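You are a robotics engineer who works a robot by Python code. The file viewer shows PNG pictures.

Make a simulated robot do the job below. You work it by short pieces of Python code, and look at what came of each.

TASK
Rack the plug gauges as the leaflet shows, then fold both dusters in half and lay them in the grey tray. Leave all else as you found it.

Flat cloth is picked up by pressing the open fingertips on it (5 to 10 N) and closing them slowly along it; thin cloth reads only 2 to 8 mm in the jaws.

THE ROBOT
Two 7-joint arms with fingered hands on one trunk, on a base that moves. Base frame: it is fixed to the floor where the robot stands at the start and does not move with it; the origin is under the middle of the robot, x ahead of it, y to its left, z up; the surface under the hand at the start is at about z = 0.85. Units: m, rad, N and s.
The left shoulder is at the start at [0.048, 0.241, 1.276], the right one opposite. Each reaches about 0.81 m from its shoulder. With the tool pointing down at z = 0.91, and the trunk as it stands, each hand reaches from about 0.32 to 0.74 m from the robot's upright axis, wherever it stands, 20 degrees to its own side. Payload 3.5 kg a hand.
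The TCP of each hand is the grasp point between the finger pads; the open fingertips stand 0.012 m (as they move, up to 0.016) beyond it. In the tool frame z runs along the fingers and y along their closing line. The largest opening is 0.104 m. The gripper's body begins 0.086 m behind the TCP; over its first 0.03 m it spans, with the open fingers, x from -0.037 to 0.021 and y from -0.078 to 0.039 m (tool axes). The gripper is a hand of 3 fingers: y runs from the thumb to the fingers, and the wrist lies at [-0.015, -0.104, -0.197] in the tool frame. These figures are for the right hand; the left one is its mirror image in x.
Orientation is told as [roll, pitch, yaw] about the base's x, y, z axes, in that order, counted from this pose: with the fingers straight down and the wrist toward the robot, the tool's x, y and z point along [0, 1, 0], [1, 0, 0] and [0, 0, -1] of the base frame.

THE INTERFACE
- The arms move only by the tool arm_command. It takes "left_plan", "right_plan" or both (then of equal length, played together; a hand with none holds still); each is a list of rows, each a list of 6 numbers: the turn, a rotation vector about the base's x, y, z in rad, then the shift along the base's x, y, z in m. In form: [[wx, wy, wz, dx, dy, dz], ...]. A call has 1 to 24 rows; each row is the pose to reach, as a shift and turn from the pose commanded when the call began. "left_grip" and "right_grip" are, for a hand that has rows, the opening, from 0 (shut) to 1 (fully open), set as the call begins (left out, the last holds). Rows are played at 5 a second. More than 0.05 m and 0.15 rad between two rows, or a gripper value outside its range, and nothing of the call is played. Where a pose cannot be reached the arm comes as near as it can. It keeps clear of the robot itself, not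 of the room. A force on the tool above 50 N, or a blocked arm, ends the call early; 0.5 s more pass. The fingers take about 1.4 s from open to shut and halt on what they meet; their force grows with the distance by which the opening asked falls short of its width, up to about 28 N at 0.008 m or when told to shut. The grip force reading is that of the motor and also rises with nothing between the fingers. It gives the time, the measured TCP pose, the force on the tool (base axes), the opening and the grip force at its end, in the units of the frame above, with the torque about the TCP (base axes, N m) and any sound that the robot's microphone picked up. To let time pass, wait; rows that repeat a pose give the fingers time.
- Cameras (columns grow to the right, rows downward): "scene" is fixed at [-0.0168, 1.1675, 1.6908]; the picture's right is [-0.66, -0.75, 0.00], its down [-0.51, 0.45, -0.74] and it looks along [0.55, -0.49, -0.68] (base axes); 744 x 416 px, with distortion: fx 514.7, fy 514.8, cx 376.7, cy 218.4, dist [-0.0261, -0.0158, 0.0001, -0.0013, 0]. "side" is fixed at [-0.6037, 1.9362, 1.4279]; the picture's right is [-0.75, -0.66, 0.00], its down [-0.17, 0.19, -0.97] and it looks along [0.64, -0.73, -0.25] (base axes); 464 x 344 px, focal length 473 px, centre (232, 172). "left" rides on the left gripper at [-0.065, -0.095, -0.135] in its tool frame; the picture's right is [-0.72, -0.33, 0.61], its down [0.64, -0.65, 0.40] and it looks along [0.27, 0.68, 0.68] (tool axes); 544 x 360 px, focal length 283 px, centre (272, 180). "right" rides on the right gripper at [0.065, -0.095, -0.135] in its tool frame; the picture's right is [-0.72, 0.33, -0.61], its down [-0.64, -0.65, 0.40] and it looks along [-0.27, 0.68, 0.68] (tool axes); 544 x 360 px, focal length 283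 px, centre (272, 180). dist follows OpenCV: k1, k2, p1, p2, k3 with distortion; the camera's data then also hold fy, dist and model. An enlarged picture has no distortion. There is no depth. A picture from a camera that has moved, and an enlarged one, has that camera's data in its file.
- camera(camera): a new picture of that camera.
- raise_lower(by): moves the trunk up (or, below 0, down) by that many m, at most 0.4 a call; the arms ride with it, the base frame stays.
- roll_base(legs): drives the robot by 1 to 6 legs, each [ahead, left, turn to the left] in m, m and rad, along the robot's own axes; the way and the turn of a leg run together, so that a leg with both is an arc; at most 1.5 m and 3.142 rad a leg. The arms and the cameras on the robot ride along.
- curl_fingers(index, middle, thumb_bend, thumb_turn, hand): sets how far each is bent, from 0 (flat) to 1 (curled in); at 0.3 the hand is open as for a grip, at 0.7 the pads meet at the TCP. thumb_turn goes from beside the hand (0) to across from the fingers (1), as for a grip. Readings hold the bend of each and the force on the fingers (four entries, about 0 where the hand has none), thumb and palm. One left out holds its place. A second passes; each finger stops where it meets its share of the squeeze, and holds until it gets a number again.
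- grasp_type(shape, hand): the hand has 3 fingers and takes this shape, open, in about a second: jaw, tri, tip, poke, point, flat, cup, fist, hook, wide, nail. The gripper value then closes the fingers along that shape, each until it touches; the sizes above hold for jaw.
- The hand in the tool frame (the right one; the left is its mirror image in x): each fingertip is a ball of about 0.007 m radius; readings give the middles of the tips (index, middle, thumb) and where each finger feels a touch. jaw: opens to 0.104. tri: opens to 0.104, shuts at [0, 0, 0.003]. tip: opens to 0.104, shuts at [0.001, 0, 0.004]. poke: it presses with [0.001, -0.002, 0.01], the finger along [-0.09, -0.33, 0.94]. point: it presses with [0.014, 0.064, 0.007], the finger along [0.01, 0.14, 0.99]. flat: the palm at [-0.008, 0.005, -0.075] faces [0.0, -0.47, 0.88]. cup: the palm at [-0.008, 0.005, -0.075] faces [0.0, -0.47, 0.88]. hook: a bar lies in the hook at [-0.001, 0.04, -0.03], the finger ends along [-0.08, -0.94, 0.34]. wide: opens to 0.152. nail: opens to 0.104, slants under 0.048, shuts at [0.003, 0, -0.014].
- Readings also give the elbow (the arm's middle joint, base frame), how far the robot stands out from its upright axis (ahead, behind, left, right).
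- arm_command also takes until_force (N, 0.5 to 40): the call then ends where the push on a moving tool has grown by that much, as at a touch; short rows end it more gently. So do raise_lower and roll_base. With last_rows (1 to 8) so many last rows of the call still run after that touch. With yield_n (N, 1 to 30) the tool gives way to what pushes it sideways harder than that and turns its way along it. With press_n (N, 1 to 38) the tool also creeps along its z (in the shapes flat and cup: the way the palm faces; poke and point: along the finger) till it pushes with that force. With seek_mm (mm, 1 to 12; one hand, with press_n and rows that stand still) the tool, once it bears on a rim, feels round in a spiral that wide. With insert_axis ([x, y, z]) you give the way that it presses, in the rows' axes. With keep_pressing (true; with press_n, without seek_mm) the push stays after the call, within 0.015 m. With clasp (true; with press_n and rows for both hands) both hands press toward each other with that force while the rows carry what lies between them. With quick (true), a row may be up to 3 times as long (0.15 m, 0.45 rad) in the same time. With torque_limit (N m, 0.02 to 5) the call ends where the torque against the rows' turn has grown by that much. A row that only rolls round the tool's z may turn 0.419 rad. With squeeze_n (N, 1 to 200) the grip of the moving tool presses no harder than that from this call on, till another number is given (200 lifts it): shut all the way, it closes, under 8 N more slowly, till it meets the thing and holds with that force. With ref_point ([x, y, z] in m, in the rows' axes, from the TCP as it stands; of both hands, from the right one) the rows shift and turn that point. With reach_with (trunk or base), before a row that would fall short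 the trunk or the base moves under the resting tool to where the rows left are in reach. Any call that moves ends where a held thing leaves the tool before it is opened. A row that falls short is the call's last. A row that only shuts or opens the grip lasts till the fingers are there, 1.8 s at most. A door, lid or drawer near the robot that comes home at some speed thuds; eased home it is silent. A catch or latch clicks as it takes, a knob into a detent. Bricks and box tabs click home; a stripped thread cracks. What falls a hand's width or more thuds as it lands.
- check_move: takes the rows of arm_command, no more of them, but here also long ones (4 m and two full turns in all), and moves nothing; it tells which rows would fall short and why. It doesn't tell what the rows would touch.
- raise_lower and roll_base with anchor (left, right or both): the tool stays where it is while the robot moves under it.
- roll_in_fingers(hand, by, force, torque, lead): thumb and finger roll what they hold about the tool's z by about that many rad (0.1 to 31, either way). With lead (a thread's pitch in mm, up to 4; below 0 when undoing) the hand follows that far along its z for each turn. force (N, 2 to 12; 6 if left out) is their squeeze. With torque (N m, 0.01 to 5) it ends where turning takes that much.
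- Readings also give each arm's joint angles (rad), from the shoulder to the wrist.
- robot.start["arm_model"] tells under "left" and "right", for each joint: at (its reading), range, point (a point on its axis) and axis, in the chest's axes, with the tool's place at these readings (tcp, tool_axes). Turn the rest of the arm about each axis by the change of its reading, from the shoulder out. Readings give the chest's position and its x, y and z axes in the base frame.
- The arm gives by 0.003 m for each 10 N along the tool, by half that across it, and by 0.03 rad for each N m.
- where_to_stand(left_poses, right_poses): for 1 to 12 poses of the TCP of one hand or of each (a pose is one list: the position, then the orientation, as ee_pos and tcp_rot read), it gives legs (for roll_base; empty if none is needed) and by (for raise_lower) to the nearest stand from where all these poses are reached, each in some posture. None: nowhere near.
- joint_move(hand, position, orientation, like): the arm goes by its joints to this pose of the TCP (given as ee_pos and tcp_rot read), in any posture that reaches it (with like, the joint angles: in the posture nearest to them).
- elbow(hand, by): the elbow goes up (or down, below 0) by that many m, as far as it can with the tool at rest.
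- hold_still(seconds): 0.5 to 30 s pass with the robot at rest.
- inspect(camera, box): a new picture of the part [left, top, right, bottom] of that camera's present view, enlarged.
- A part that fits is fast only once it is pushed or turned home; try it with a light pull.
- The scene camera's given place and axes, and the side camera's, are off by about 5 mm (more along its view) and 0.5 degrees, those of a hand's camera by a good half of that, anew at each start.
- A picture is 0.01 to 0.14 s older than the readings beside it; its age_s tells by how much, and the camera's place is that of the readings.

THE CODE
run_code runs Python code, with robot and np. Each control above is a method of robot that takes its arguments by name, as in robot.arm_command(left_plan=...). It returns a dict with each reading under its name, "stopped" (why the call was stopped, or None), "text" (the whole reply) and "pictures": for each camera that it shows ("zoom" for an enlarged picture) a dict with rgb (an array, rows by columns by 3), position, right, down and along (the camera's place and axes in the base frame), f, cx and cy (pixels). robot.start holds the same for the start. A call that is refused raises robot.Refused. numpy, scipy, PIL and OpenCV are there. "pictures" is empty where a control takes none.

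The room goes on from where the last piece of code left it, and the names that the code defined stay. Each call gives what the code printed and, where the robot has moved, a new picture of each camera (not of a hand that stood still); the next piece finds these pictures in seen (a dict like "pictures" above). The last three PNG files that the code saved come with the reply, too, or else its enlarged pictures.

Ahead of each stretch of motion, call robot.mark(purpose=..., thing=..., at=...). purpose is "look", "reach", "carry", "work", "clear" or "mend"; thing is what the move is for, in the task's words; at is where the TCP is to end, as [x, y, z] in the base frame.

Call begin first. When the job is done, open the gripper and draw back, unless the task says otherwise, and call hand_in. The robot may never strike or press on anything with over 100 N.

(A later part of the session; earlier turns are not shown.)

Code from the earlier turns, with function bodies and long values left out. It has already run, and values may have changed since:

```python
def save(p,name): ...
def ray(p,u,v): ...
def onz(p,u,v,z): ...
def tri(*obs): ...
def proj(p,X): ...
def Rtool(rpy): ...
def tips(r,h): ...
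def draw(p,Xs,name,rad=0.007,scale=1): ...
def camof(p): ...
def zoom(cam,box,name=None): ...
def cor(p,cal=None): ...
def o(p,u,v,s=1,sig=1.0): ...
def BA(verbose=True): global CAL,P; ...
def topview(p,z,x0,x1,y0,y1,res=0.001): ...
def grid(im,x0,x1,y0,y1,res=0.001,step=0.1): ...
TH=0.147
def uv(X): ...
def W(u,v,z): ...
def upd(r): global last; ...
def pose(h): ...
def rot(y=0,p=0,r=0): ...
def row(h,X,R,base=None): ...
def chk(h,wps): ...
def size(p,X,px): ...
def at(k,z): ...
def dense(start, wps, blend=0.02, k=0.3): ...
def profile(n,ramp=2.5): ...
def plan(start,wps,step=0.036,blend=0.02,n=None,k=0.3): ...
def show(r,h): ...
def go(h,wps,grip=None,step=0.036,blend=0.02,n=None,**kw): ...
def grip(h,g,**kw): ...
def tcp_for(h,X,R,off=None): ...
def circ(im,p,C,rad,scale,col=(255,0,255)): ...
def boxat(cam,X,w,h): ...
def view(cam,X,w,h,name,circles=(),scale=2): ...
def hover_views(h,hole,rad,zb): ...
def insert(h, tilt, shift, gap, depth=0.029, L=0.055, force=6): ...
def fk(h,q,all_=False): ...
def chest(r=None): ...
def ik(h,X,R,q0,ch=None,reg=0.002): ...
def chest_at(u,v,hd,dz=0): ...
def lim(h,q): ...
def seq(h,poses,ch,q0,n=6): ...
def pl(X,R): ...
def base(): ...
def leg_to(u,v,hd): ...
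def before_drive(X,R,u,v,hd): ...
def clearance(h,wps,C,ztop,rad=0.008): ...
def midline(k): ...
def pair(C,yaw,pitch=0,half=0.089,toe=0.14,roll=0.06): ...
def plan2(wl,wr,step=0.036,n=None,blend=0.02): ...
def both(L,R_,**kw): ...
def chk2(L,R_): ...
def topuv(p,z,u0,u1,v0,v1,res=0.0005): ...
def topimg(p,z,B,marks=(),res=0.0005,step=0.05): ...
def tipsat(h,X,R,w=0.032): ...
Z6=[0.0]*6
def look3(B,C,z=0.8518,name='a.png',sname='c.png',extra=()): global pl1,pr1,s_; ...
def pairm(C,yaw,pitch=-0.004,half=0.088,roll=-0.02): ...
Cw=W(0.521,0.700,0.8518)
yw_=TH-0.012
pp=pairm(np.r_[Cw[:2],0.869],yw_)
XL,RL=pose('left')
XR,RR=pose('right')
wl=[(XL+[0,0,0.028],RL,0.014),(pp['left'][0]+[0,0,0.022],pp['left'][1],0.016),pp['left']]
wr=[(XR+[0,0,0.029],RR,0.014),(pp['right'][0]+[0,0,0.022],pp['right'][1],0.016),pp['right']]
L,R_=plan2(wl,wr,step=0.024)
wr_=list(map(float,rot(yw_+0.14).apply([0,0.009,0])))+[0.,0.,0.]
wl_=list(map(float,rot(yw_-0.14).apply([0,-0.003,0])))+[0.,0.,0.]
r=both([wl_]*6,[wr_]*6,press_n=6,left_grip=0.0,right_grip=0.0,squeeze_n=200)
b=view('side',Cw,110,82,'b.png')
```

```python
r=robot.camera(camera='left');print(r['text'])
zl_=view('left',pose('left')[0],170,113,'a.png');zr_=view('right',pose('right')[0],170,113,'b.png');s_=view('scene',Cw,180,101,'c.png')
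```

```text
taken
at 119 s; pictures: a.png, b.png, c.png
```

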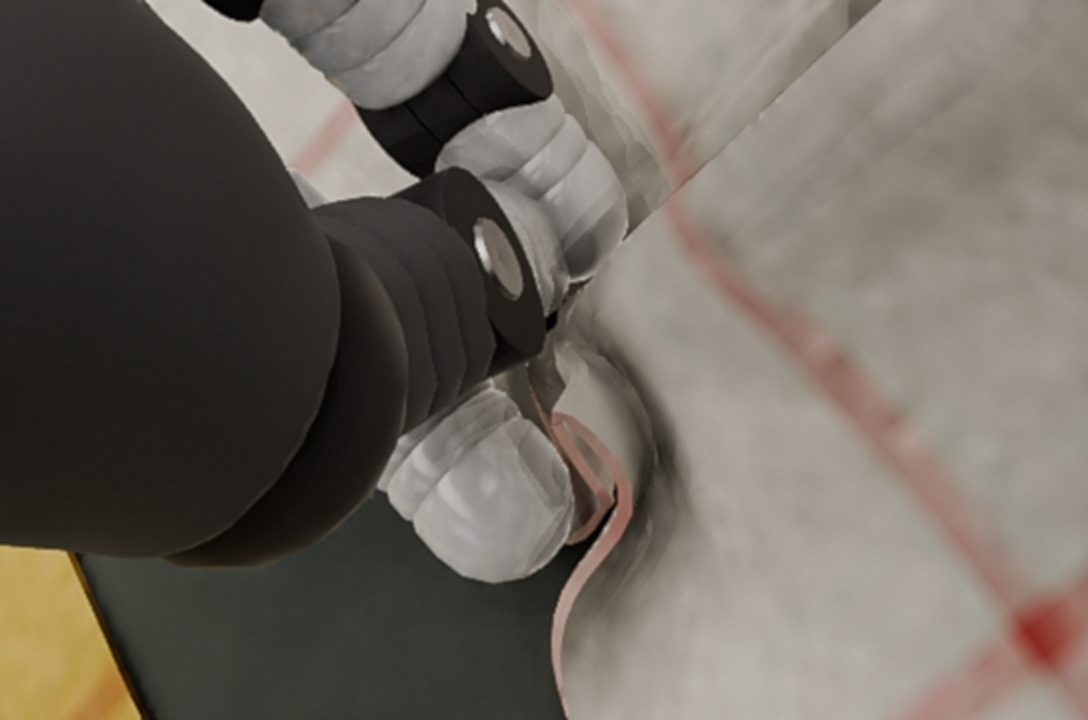

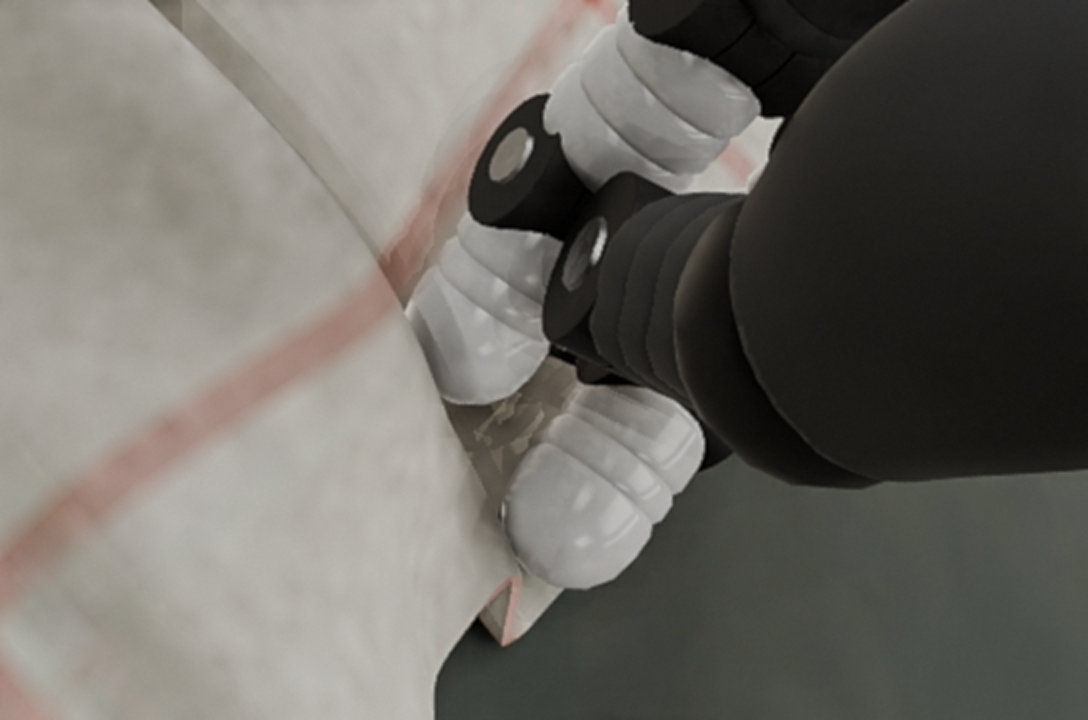

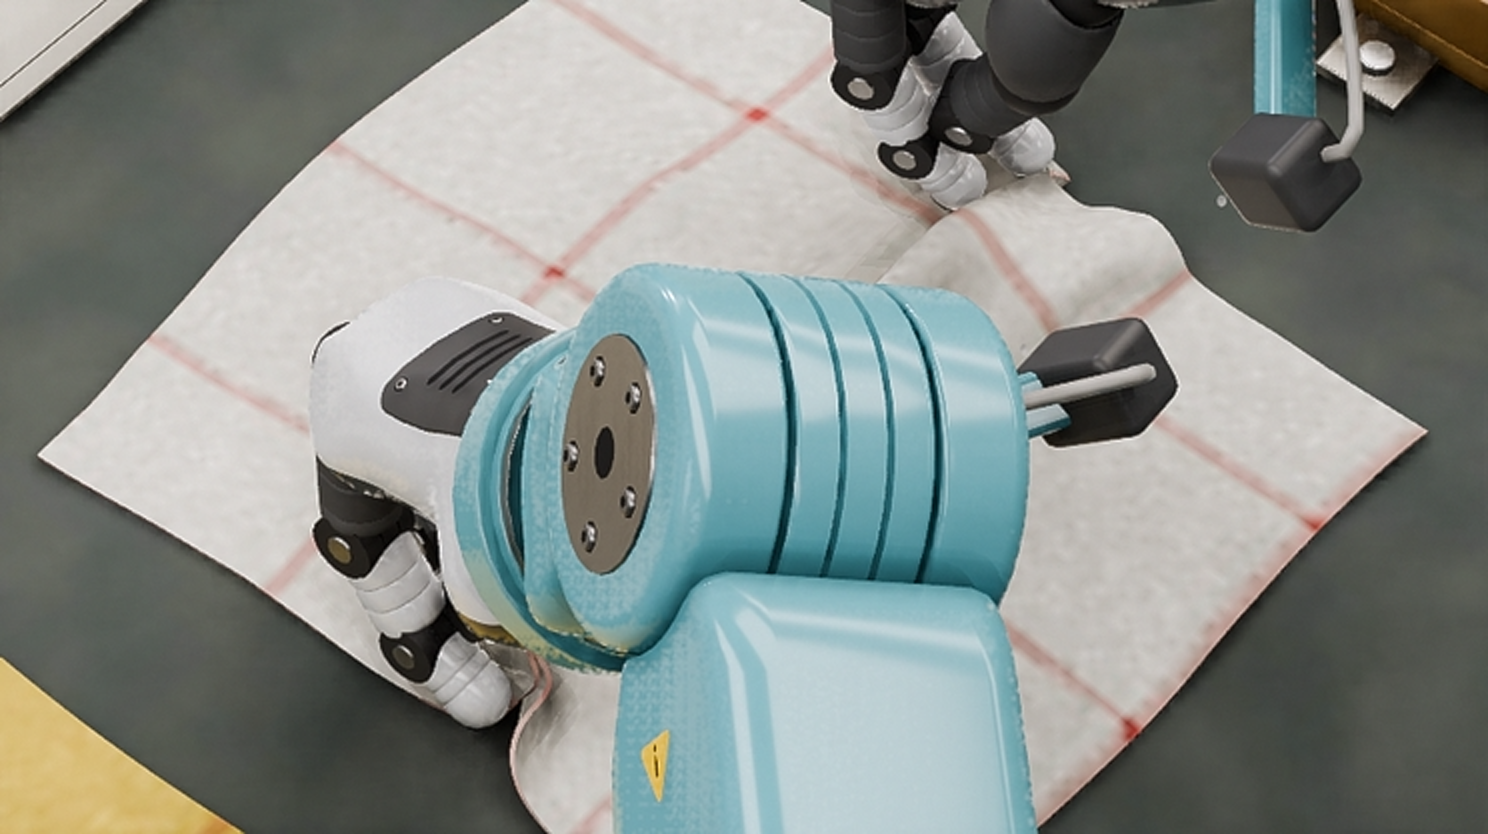

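```python
rows=[[0,0,0,0,0,z] for z in(0.004,0.011,0.018,0.022)]
robot.mark(purpose='work',thing='white duster',at=list(map(float,pose('right')[0]+[0,0,0.022])))
r=both(rows,rows,squeeze_n=12)
print(r['left_fingertips'],r['right_fingertips'])
look3((0.32,0.70,0.56,0.86),Cw)
b=view('side',Cw,110,82,'b.png')
```

```text
left t 120.1 stopped None pos [0.4002, 0.8568, 0.8821] rot [0.02, 0.0, -0.001] F [-0.4, 0.2, 1.8] T [0.0, -0.01, -0.01] w 0.0001 gf 12.3 ff [0.0, 0.1, 0.1, 0.0, 0.0, 0.1]
    left joints allow a turn about the tool's z of: [2.269, -2.269] | right joints allow a turn about the tool's z of: [1.92, -2.094]
right t 120.1 stopped None pos [0.4257, 0.6799, 0.8808] rot [-0.017, 0.008, 0.278] F [-1.6, -0.5, 0.2] T [0.01, 0.0, 0.03] w 0.0 gf 12.4 ff [0.0, 0.1, 0.0, 0.1, 0.0, 0.0]
    left joints allow a turn about the tool's z of: [2.269, -2.269] | right joints allow a turn about the tool's z of: [1.92, -2.094]
[[-0.0059, 0.0176, 0.0029], [0.0099, -0.0059, 0.0004], [-0.0017, 0.0101, -0.0017]] [[0.0065, 0.0047, 0.0032], [-0.01, -0.0057, -0.0012], [-0.0005, 0.0123, -0.0033]]
at 120 s; pictures: scene, right, left, side, c.png, a.png, b.png
```

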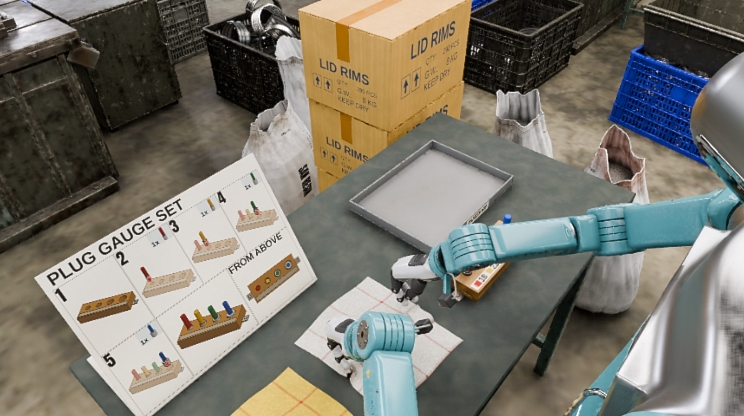

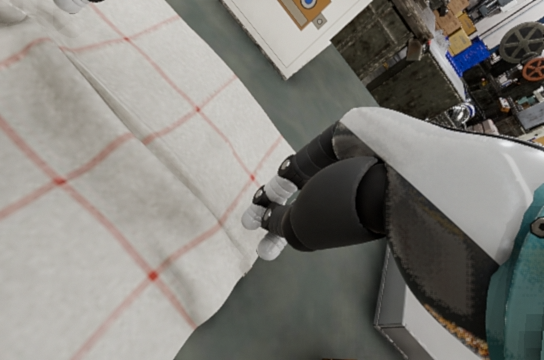

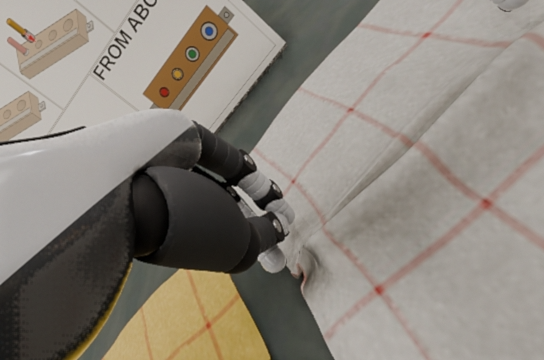

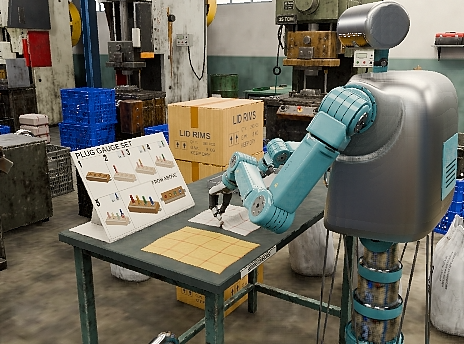

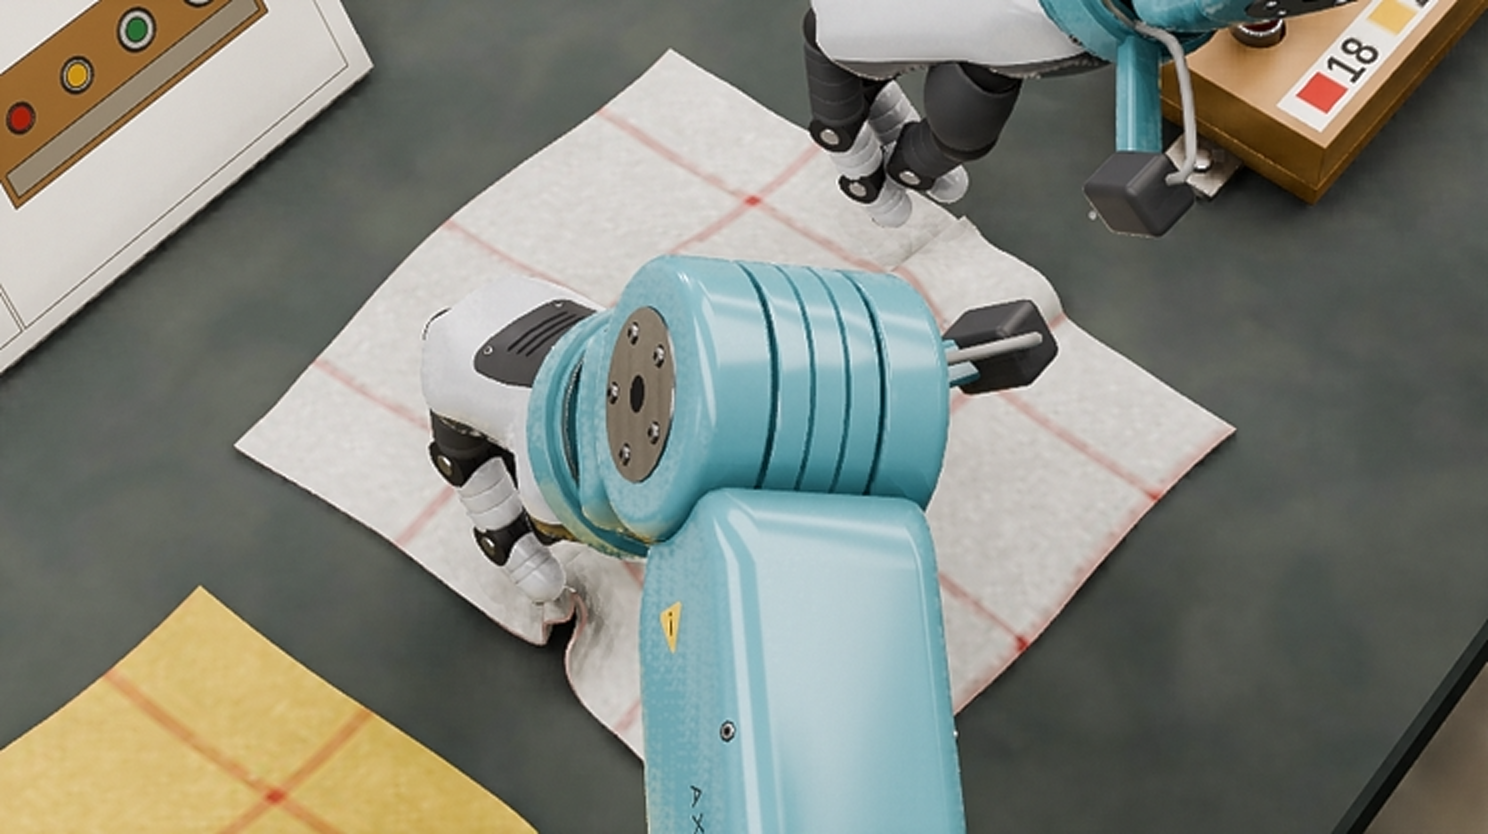

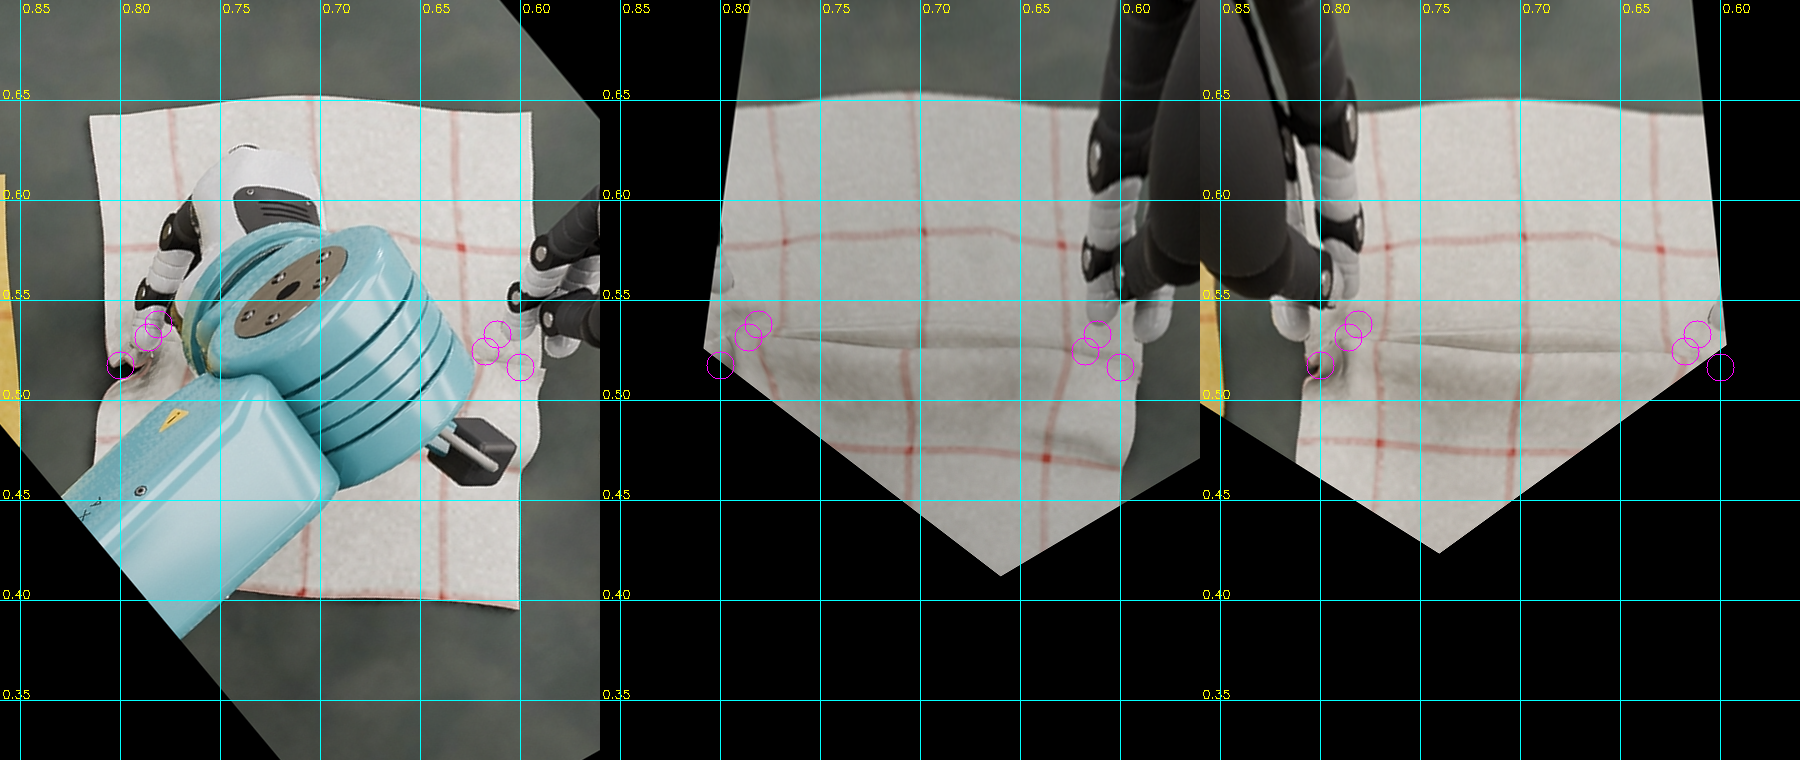

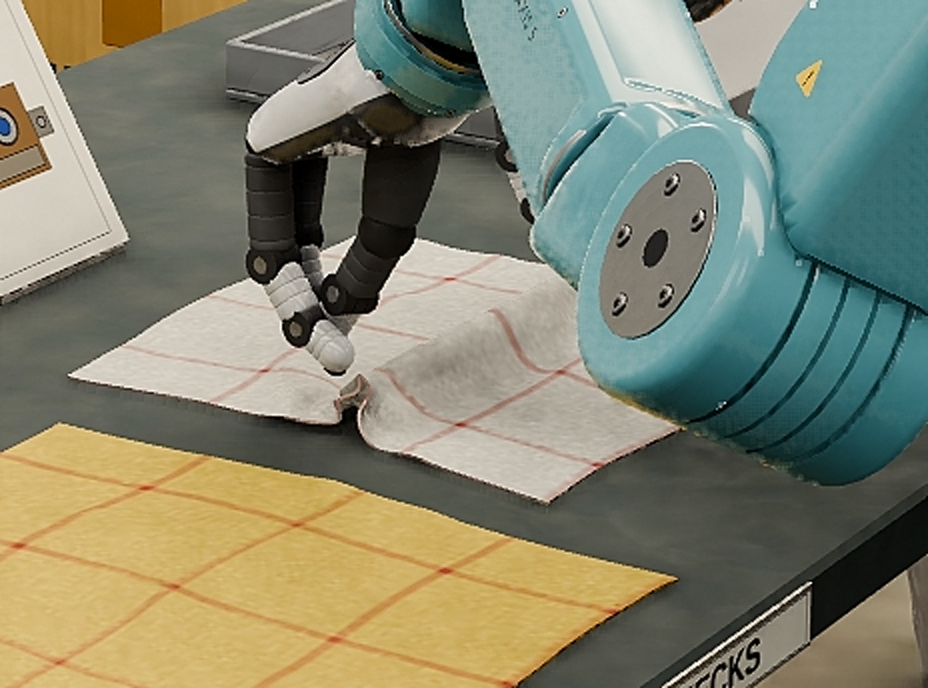

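```python
def pairt(C,yaw,pitch=0.0,half=0.0885): return pair(C,yaw,pitch,half,0.05,0.15)
Cw=W(0.522,0.6995,0.8518);yw_=TH
pp=pairt(np.r_[Cw[:2],0.90],yw_)
robot.mark(purpose='mend',thing='white duster',at=list(map(float,pp['right'][0])))
L,R_=plan2([pp['left']],[pp['right']],n=4);print(chk2(L,R_))
r=both(L,R_)
r=upd(robot.grasp_type(shape='tip',hand='left'));r=upd(robot.grasp_type(shape='tip',hand='right'));print(r['left_fingertips'],r['right_fingertips'])
look3((0.32,0.70,0.56,0.86),Cw)
zl_=view('left',W(0.52,0.77,0.86),200,133,'b.png')
```

```text
every row is in reach
left t 121.5 stopped None pos [0.4029, 0.8556, 0.9009] rot [-0.151, -0.003, 0.093] F [-0.3, -0.2, 0.7] T [0.0, -0.01, 0.01] w 0.0006 gf 11.6 ff [0.0, 0.0, 0.0, 0.0, 0.1, 0.0]
    left joints allow a turn about the tool's z of: [2.443, -1.571] | right joints allow a turn about the tool's z of: [1.571, -2.269]
right t 121.5 stopped None pos [0.4252, 0.6815, 0.9002] rot [0.143, 0.002, 0.199] F [0.4, 0.4, 0.0] T [-0.01, -0.01, 0.0] w 0.0 gf 12.0 ff [0.0, 0.0, 0.0, 0.0, 0.0, 0.0]
    left joints allow a turn about the tool's z of: [2.443, -1.571] | right joints allow a turn about the tool's z of: [1.571, -2.269]
[[-0.0012, 0.0538, 0.0036], [0.0094, -0.0038, -0.0473], [-0.0003, -0.06, 0.0021]] [[0.0013, 0.0552, 0.0042], [-0.0095, -0.0034, -0.0456], [-0.0013, -0.0505, 0.0039]]
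at 125 s; pictures: scene, right, left, side, c.png, a.png, b.png
```

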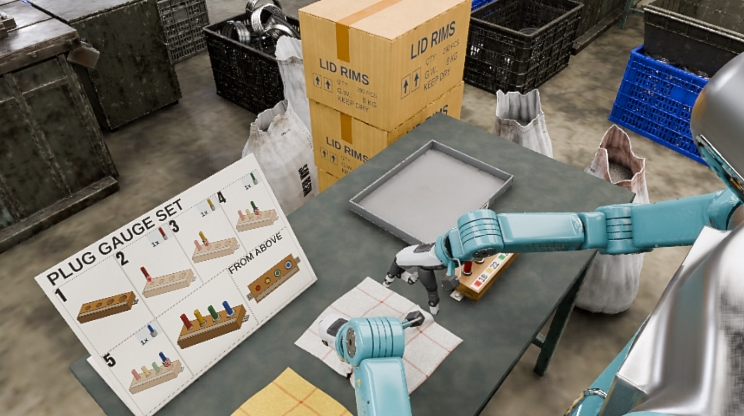

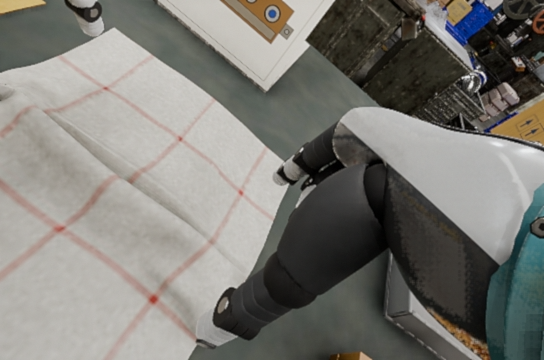

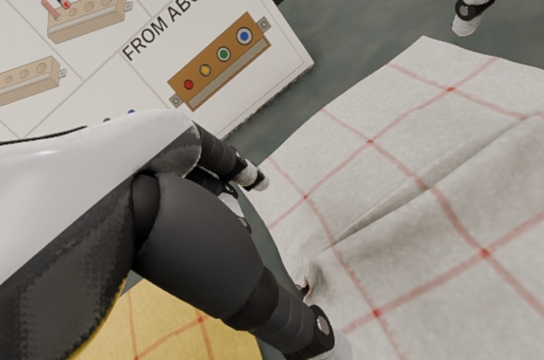

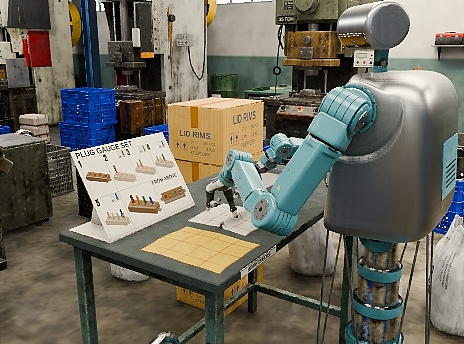

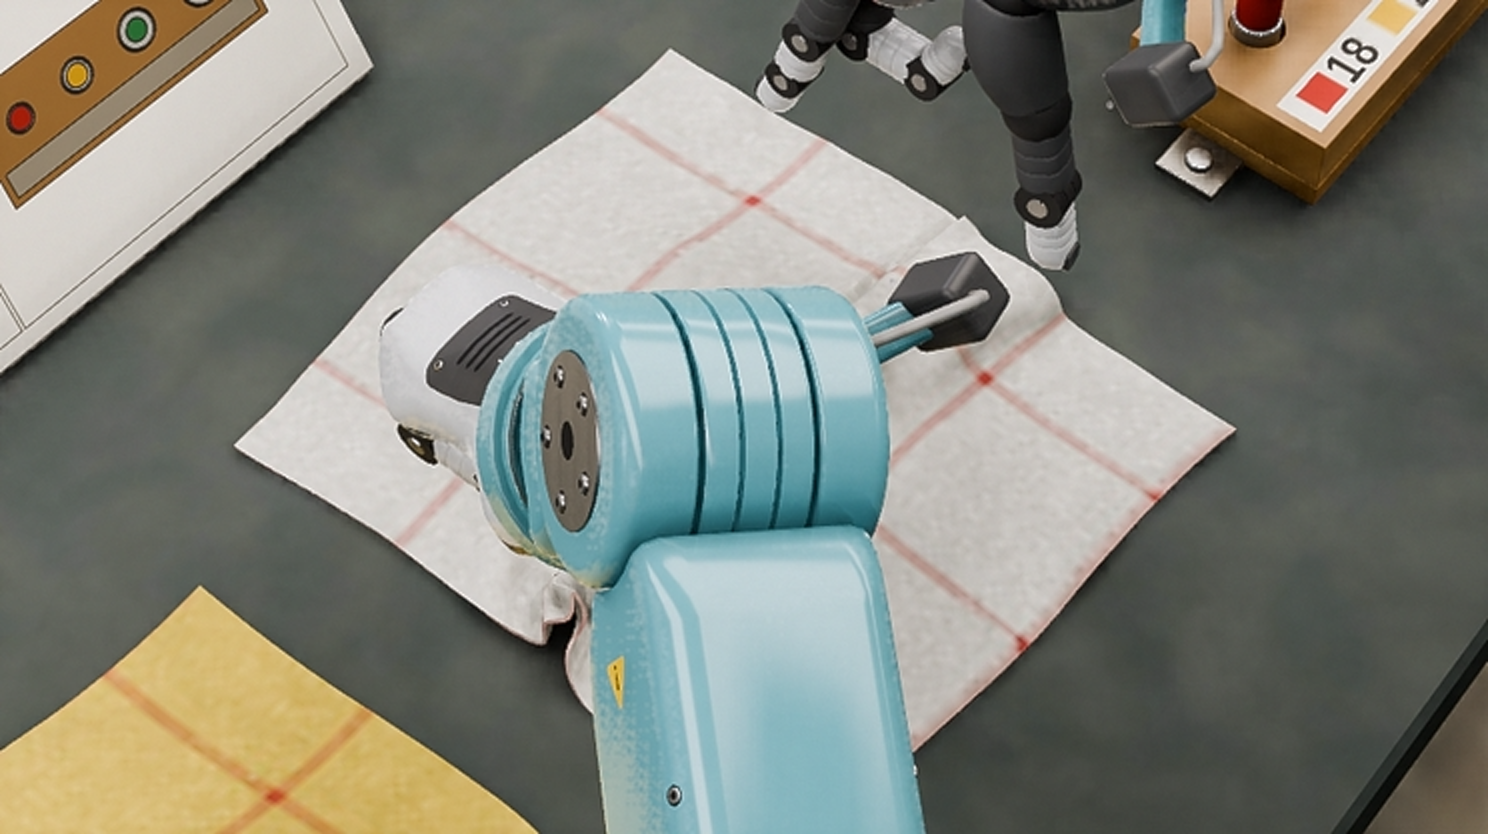

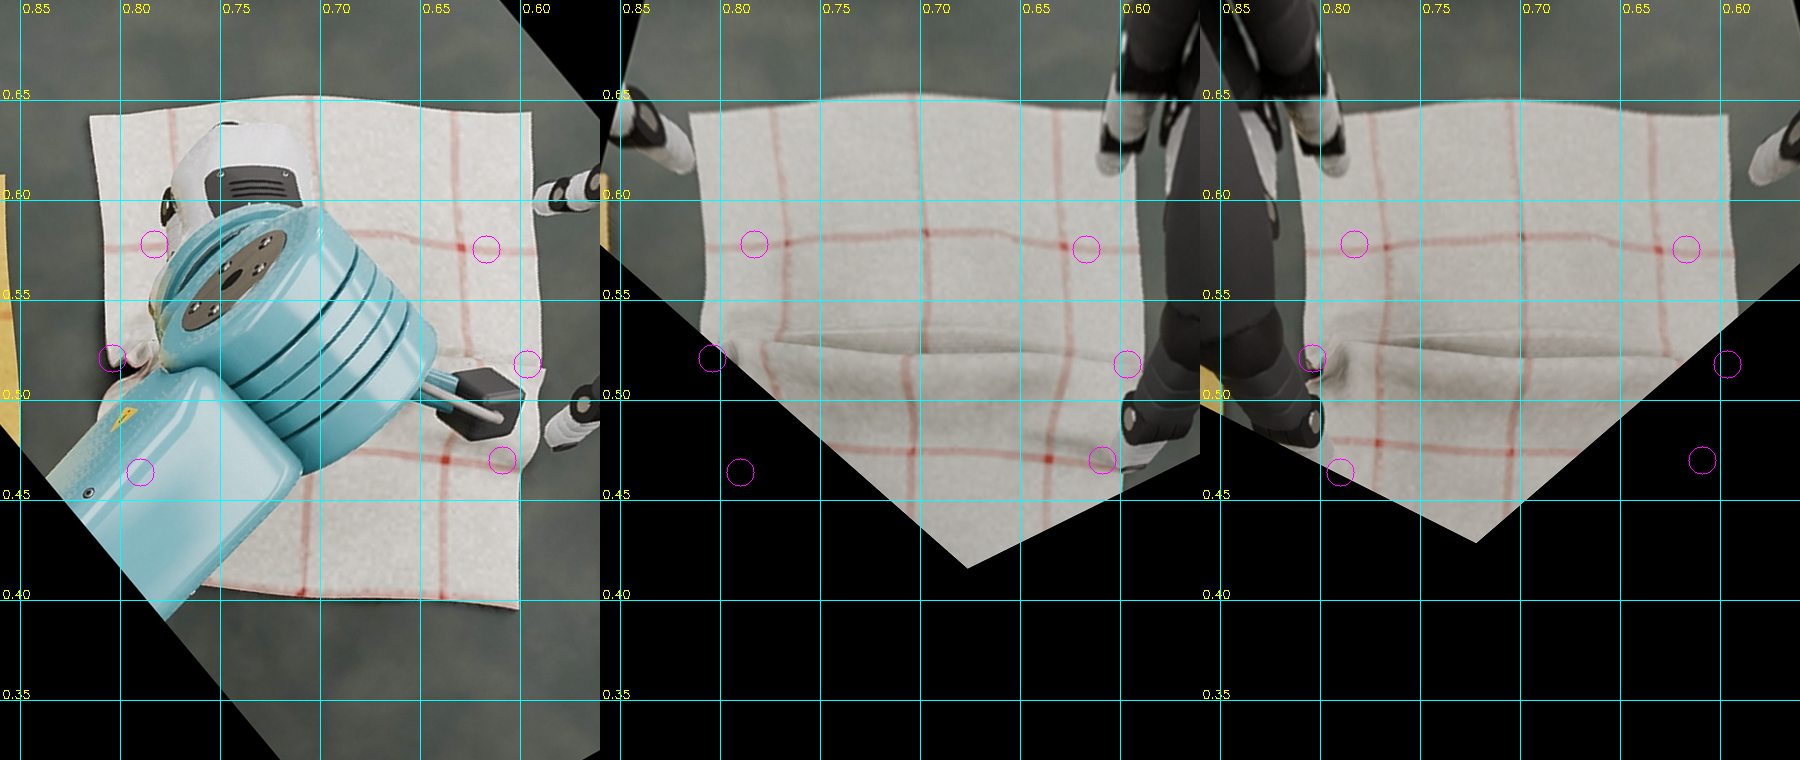

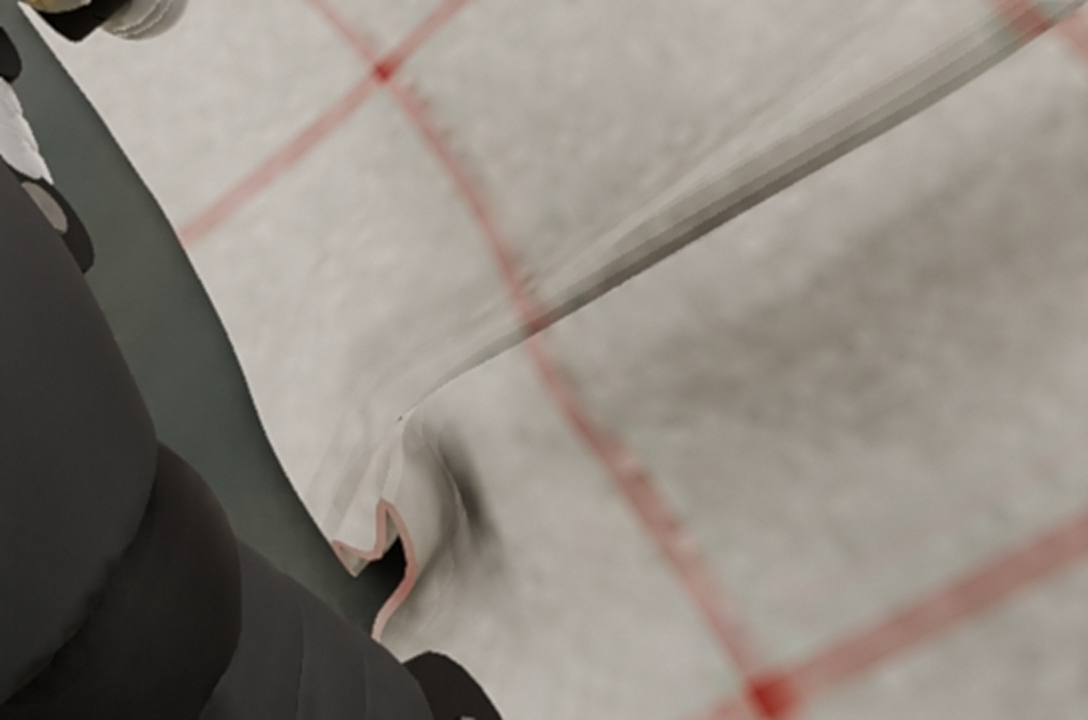

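```python
Cw=W(0.5215,0.6985,0.8518);yw_=TH-0.04
pp=pairt(np.r_[Cw[:2],0.868],yw_,0.0,0.0865)
robot.mark(purpose='reach',thing='white duster',at=list(map(float,pp['right'][0])))
L,R_=plan2([pp['left']],[pp['right']],n=7);print(chk2(L,R_))
r=both(L,R_,left_grip=0.33,right_grip=0.33,squeeze_n=7.5)
robot.mark(purpose='work',thing='white duster',at=list(map(float,pp['right'][0]-[0,0,0.005])))
r=both([Z6]*5,[Z6]*5,press_n=6)
print(r['left_fingertips'],r['right_fingertips'])
look3((0.32,0.70,0.56,0.86),Cw)
```

```text
every row is in reach
left t 127.2 stopped None pos [0.403, 0.8541, 0.8665] rot [-0.149, -0.004, 0.058] F [-0.3, 0.4, 0.2] T [0.03, 0.02, 0.01] w 0.0313 gf 0.0 ff [0.0, 0.1, 0.0, 0.0, 0.1, 0.0]
    left joints allow a turn about the tool's z of: [2.094, -2.269] | right joints allow a turn about the tool's z of: [1.92, -2.094]
right t 127.2 stopped None pos [0.425, 0.68, 0.8682] rot [0.154, 0.002, 0.151] F [0.1, -0.2, -0.2] T [0.0, -0.01, 0.04] w 0.0326 gf 0.0 ff [0.0, 0.0, 0.1, 0.0, 0.0, 0.0]
    left joints allow a turn about the tool's z of: [2.094, -2.269] | right joints allow a turn about the tool's z of: [1.92, -2.094]
left t 128.8 stopped None pos [0.4032, 0.8524, 0.8618] rot [-0.151, -0.004, 0.057] F [0.3, -0.2, 6.1] T [-0.02, 0.06, -0.1] w 0.0342 gf 0.1 ff [0.1, 0.1, 0.0, 0.1, 0.3, 0.1]
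    left joints allow a turn about the tool's z of: [2.094, -2.269] | right joints allow a turn about the tool's z of: [1.92, -2.094]
right t 128.8 stopped None pos [0.4242, 0.6819, 0.8627] rot [0.157, 0.0, 0.154] F [-0.8, -2.9, 8.6] T [-0.04, 0.13, 0.06] w 0.0322 gf 0.2 ff [0.0, 0.1, 0.0, 0.0, 3.4, 0.1]
    left joints allow a turn about the tool's z of: [2.094, -2.269] | right joints allow a turn about the tool's z of: [1.92, -2.094]
[[0.0006, 0.024, 0.0042], [0.0096, -0.0037, -0.0467], [0.0015, -0.0253, 0.0025]] [[0.0001, 0.0236, 0.0041], [-0.0087, -0.0041, -0.0467], [-0.0009, -0.0261, 0.0031]]
at 129 s; pictures: scene, right, left, side, c.png, a.png
```

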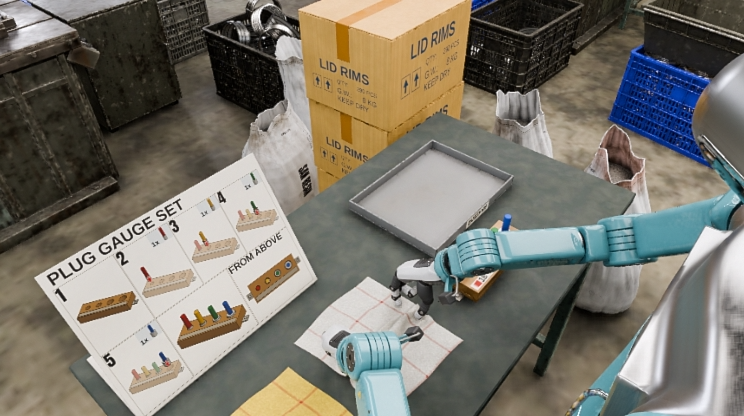

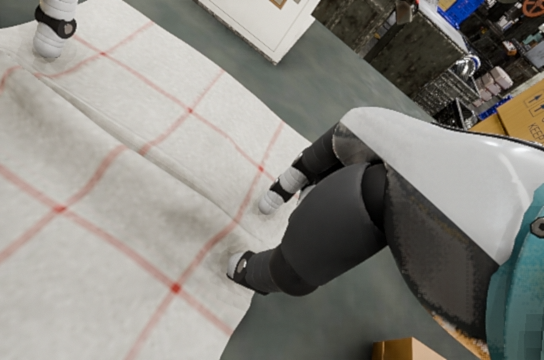

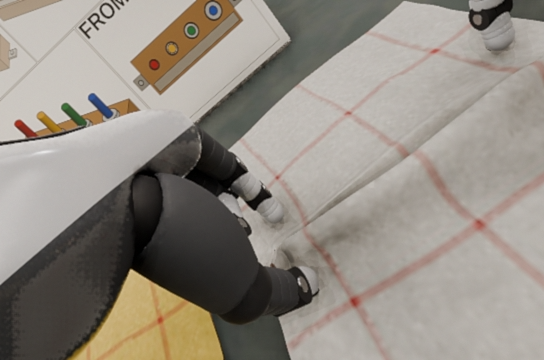

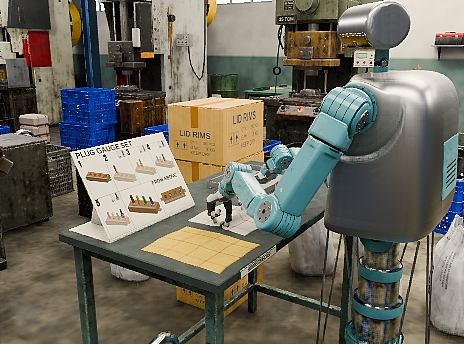

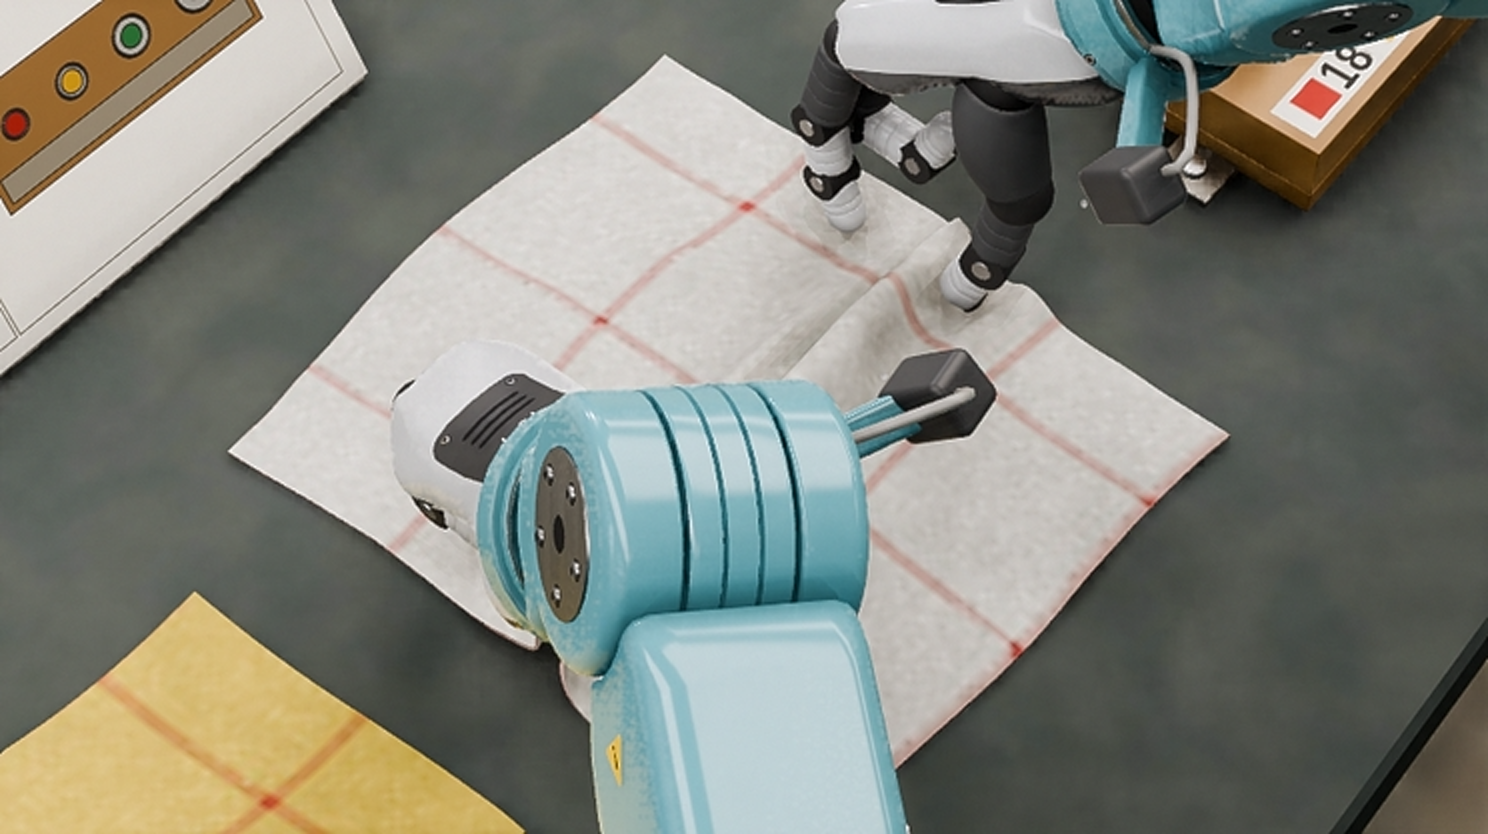

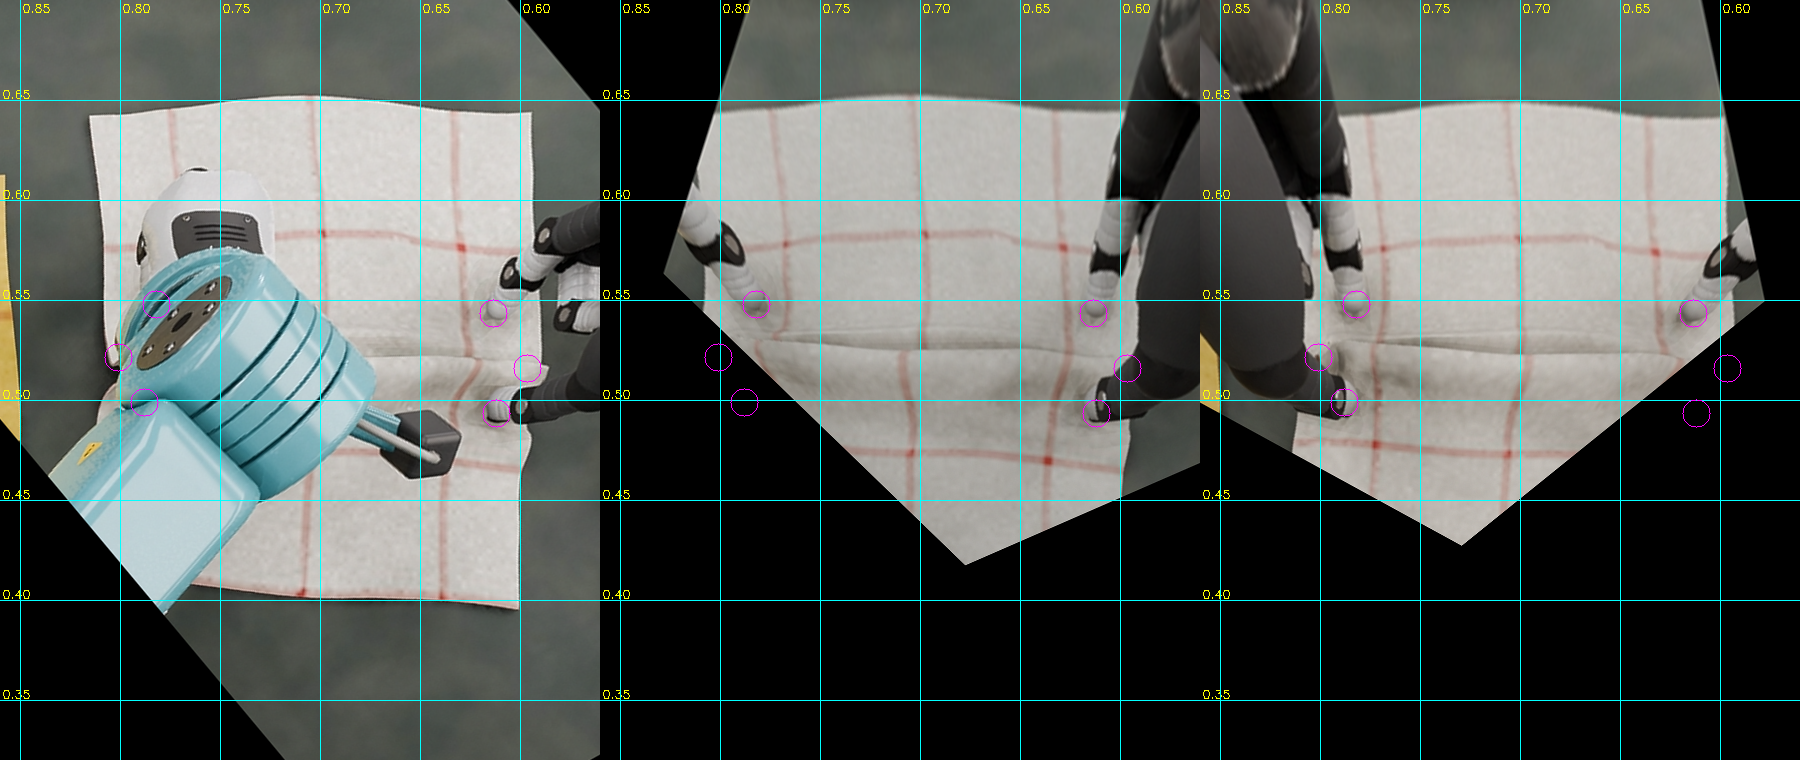

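```python
wr_=list(map(float,rot(yw_).apply([0,0.004,0])))+[0.,0.,0.]
r=both([wr_]*9,[wr_]*9,press_n=5,left_grip=0.0,right_grip=0.0,squeeze_n=7.5)
print(r['left_fingertips'],r['right_fingertips'])
look3((0.32,0.70,0.56,0.86),Cw)
b=view('side',Cw,110,82,'b.png')
```

```text
left t 131.1 stopped None pos [0.4052, 0.8526, 0.8628] rot [-0.152, -0.002, 0.057] F [2.4, -0.8, 5.2] T [0.01, -0.12, -0.01] w 0.0099 gf 0.1 ff [0.0, 0.0, 0.1, 0.0, 0.1, 0.1]
    left joints allow a turn about the tool's z of: [2.094, -2.094] | right joints allow a turn about the tool's z of: [1.92, -2.094]
right t 131.1 stopped None pos [0.423, 0.6814, 0.861] rot [0.157, 0.0, 0.154] F [-1.0, 0.1, 1.5] T [-0.01, 0.03, 0.0] w 0.0101 gf 7.6 ff [0.0, 0.1, 0.1, 0.0, 0.1, 0.0]
    left joints allow a turn about the tool's z of: [2.094, -2.094] | right joints allow a turn about the tool's z of: [1.92, -2.094]
[[-0.0015, 0.012, 0.0035], [0.0096, -0.0037, -0.0467], [0.0002, -0.013, 0.0031]] [[0.0006, 0.0087, 0.0019], [-0.0093, -0.0029, -0.0537], [0.0011, -0.0065, 0.0018]]
at 131 s; pictures: scene, right, left, side, c.png, a.png, b.png
```

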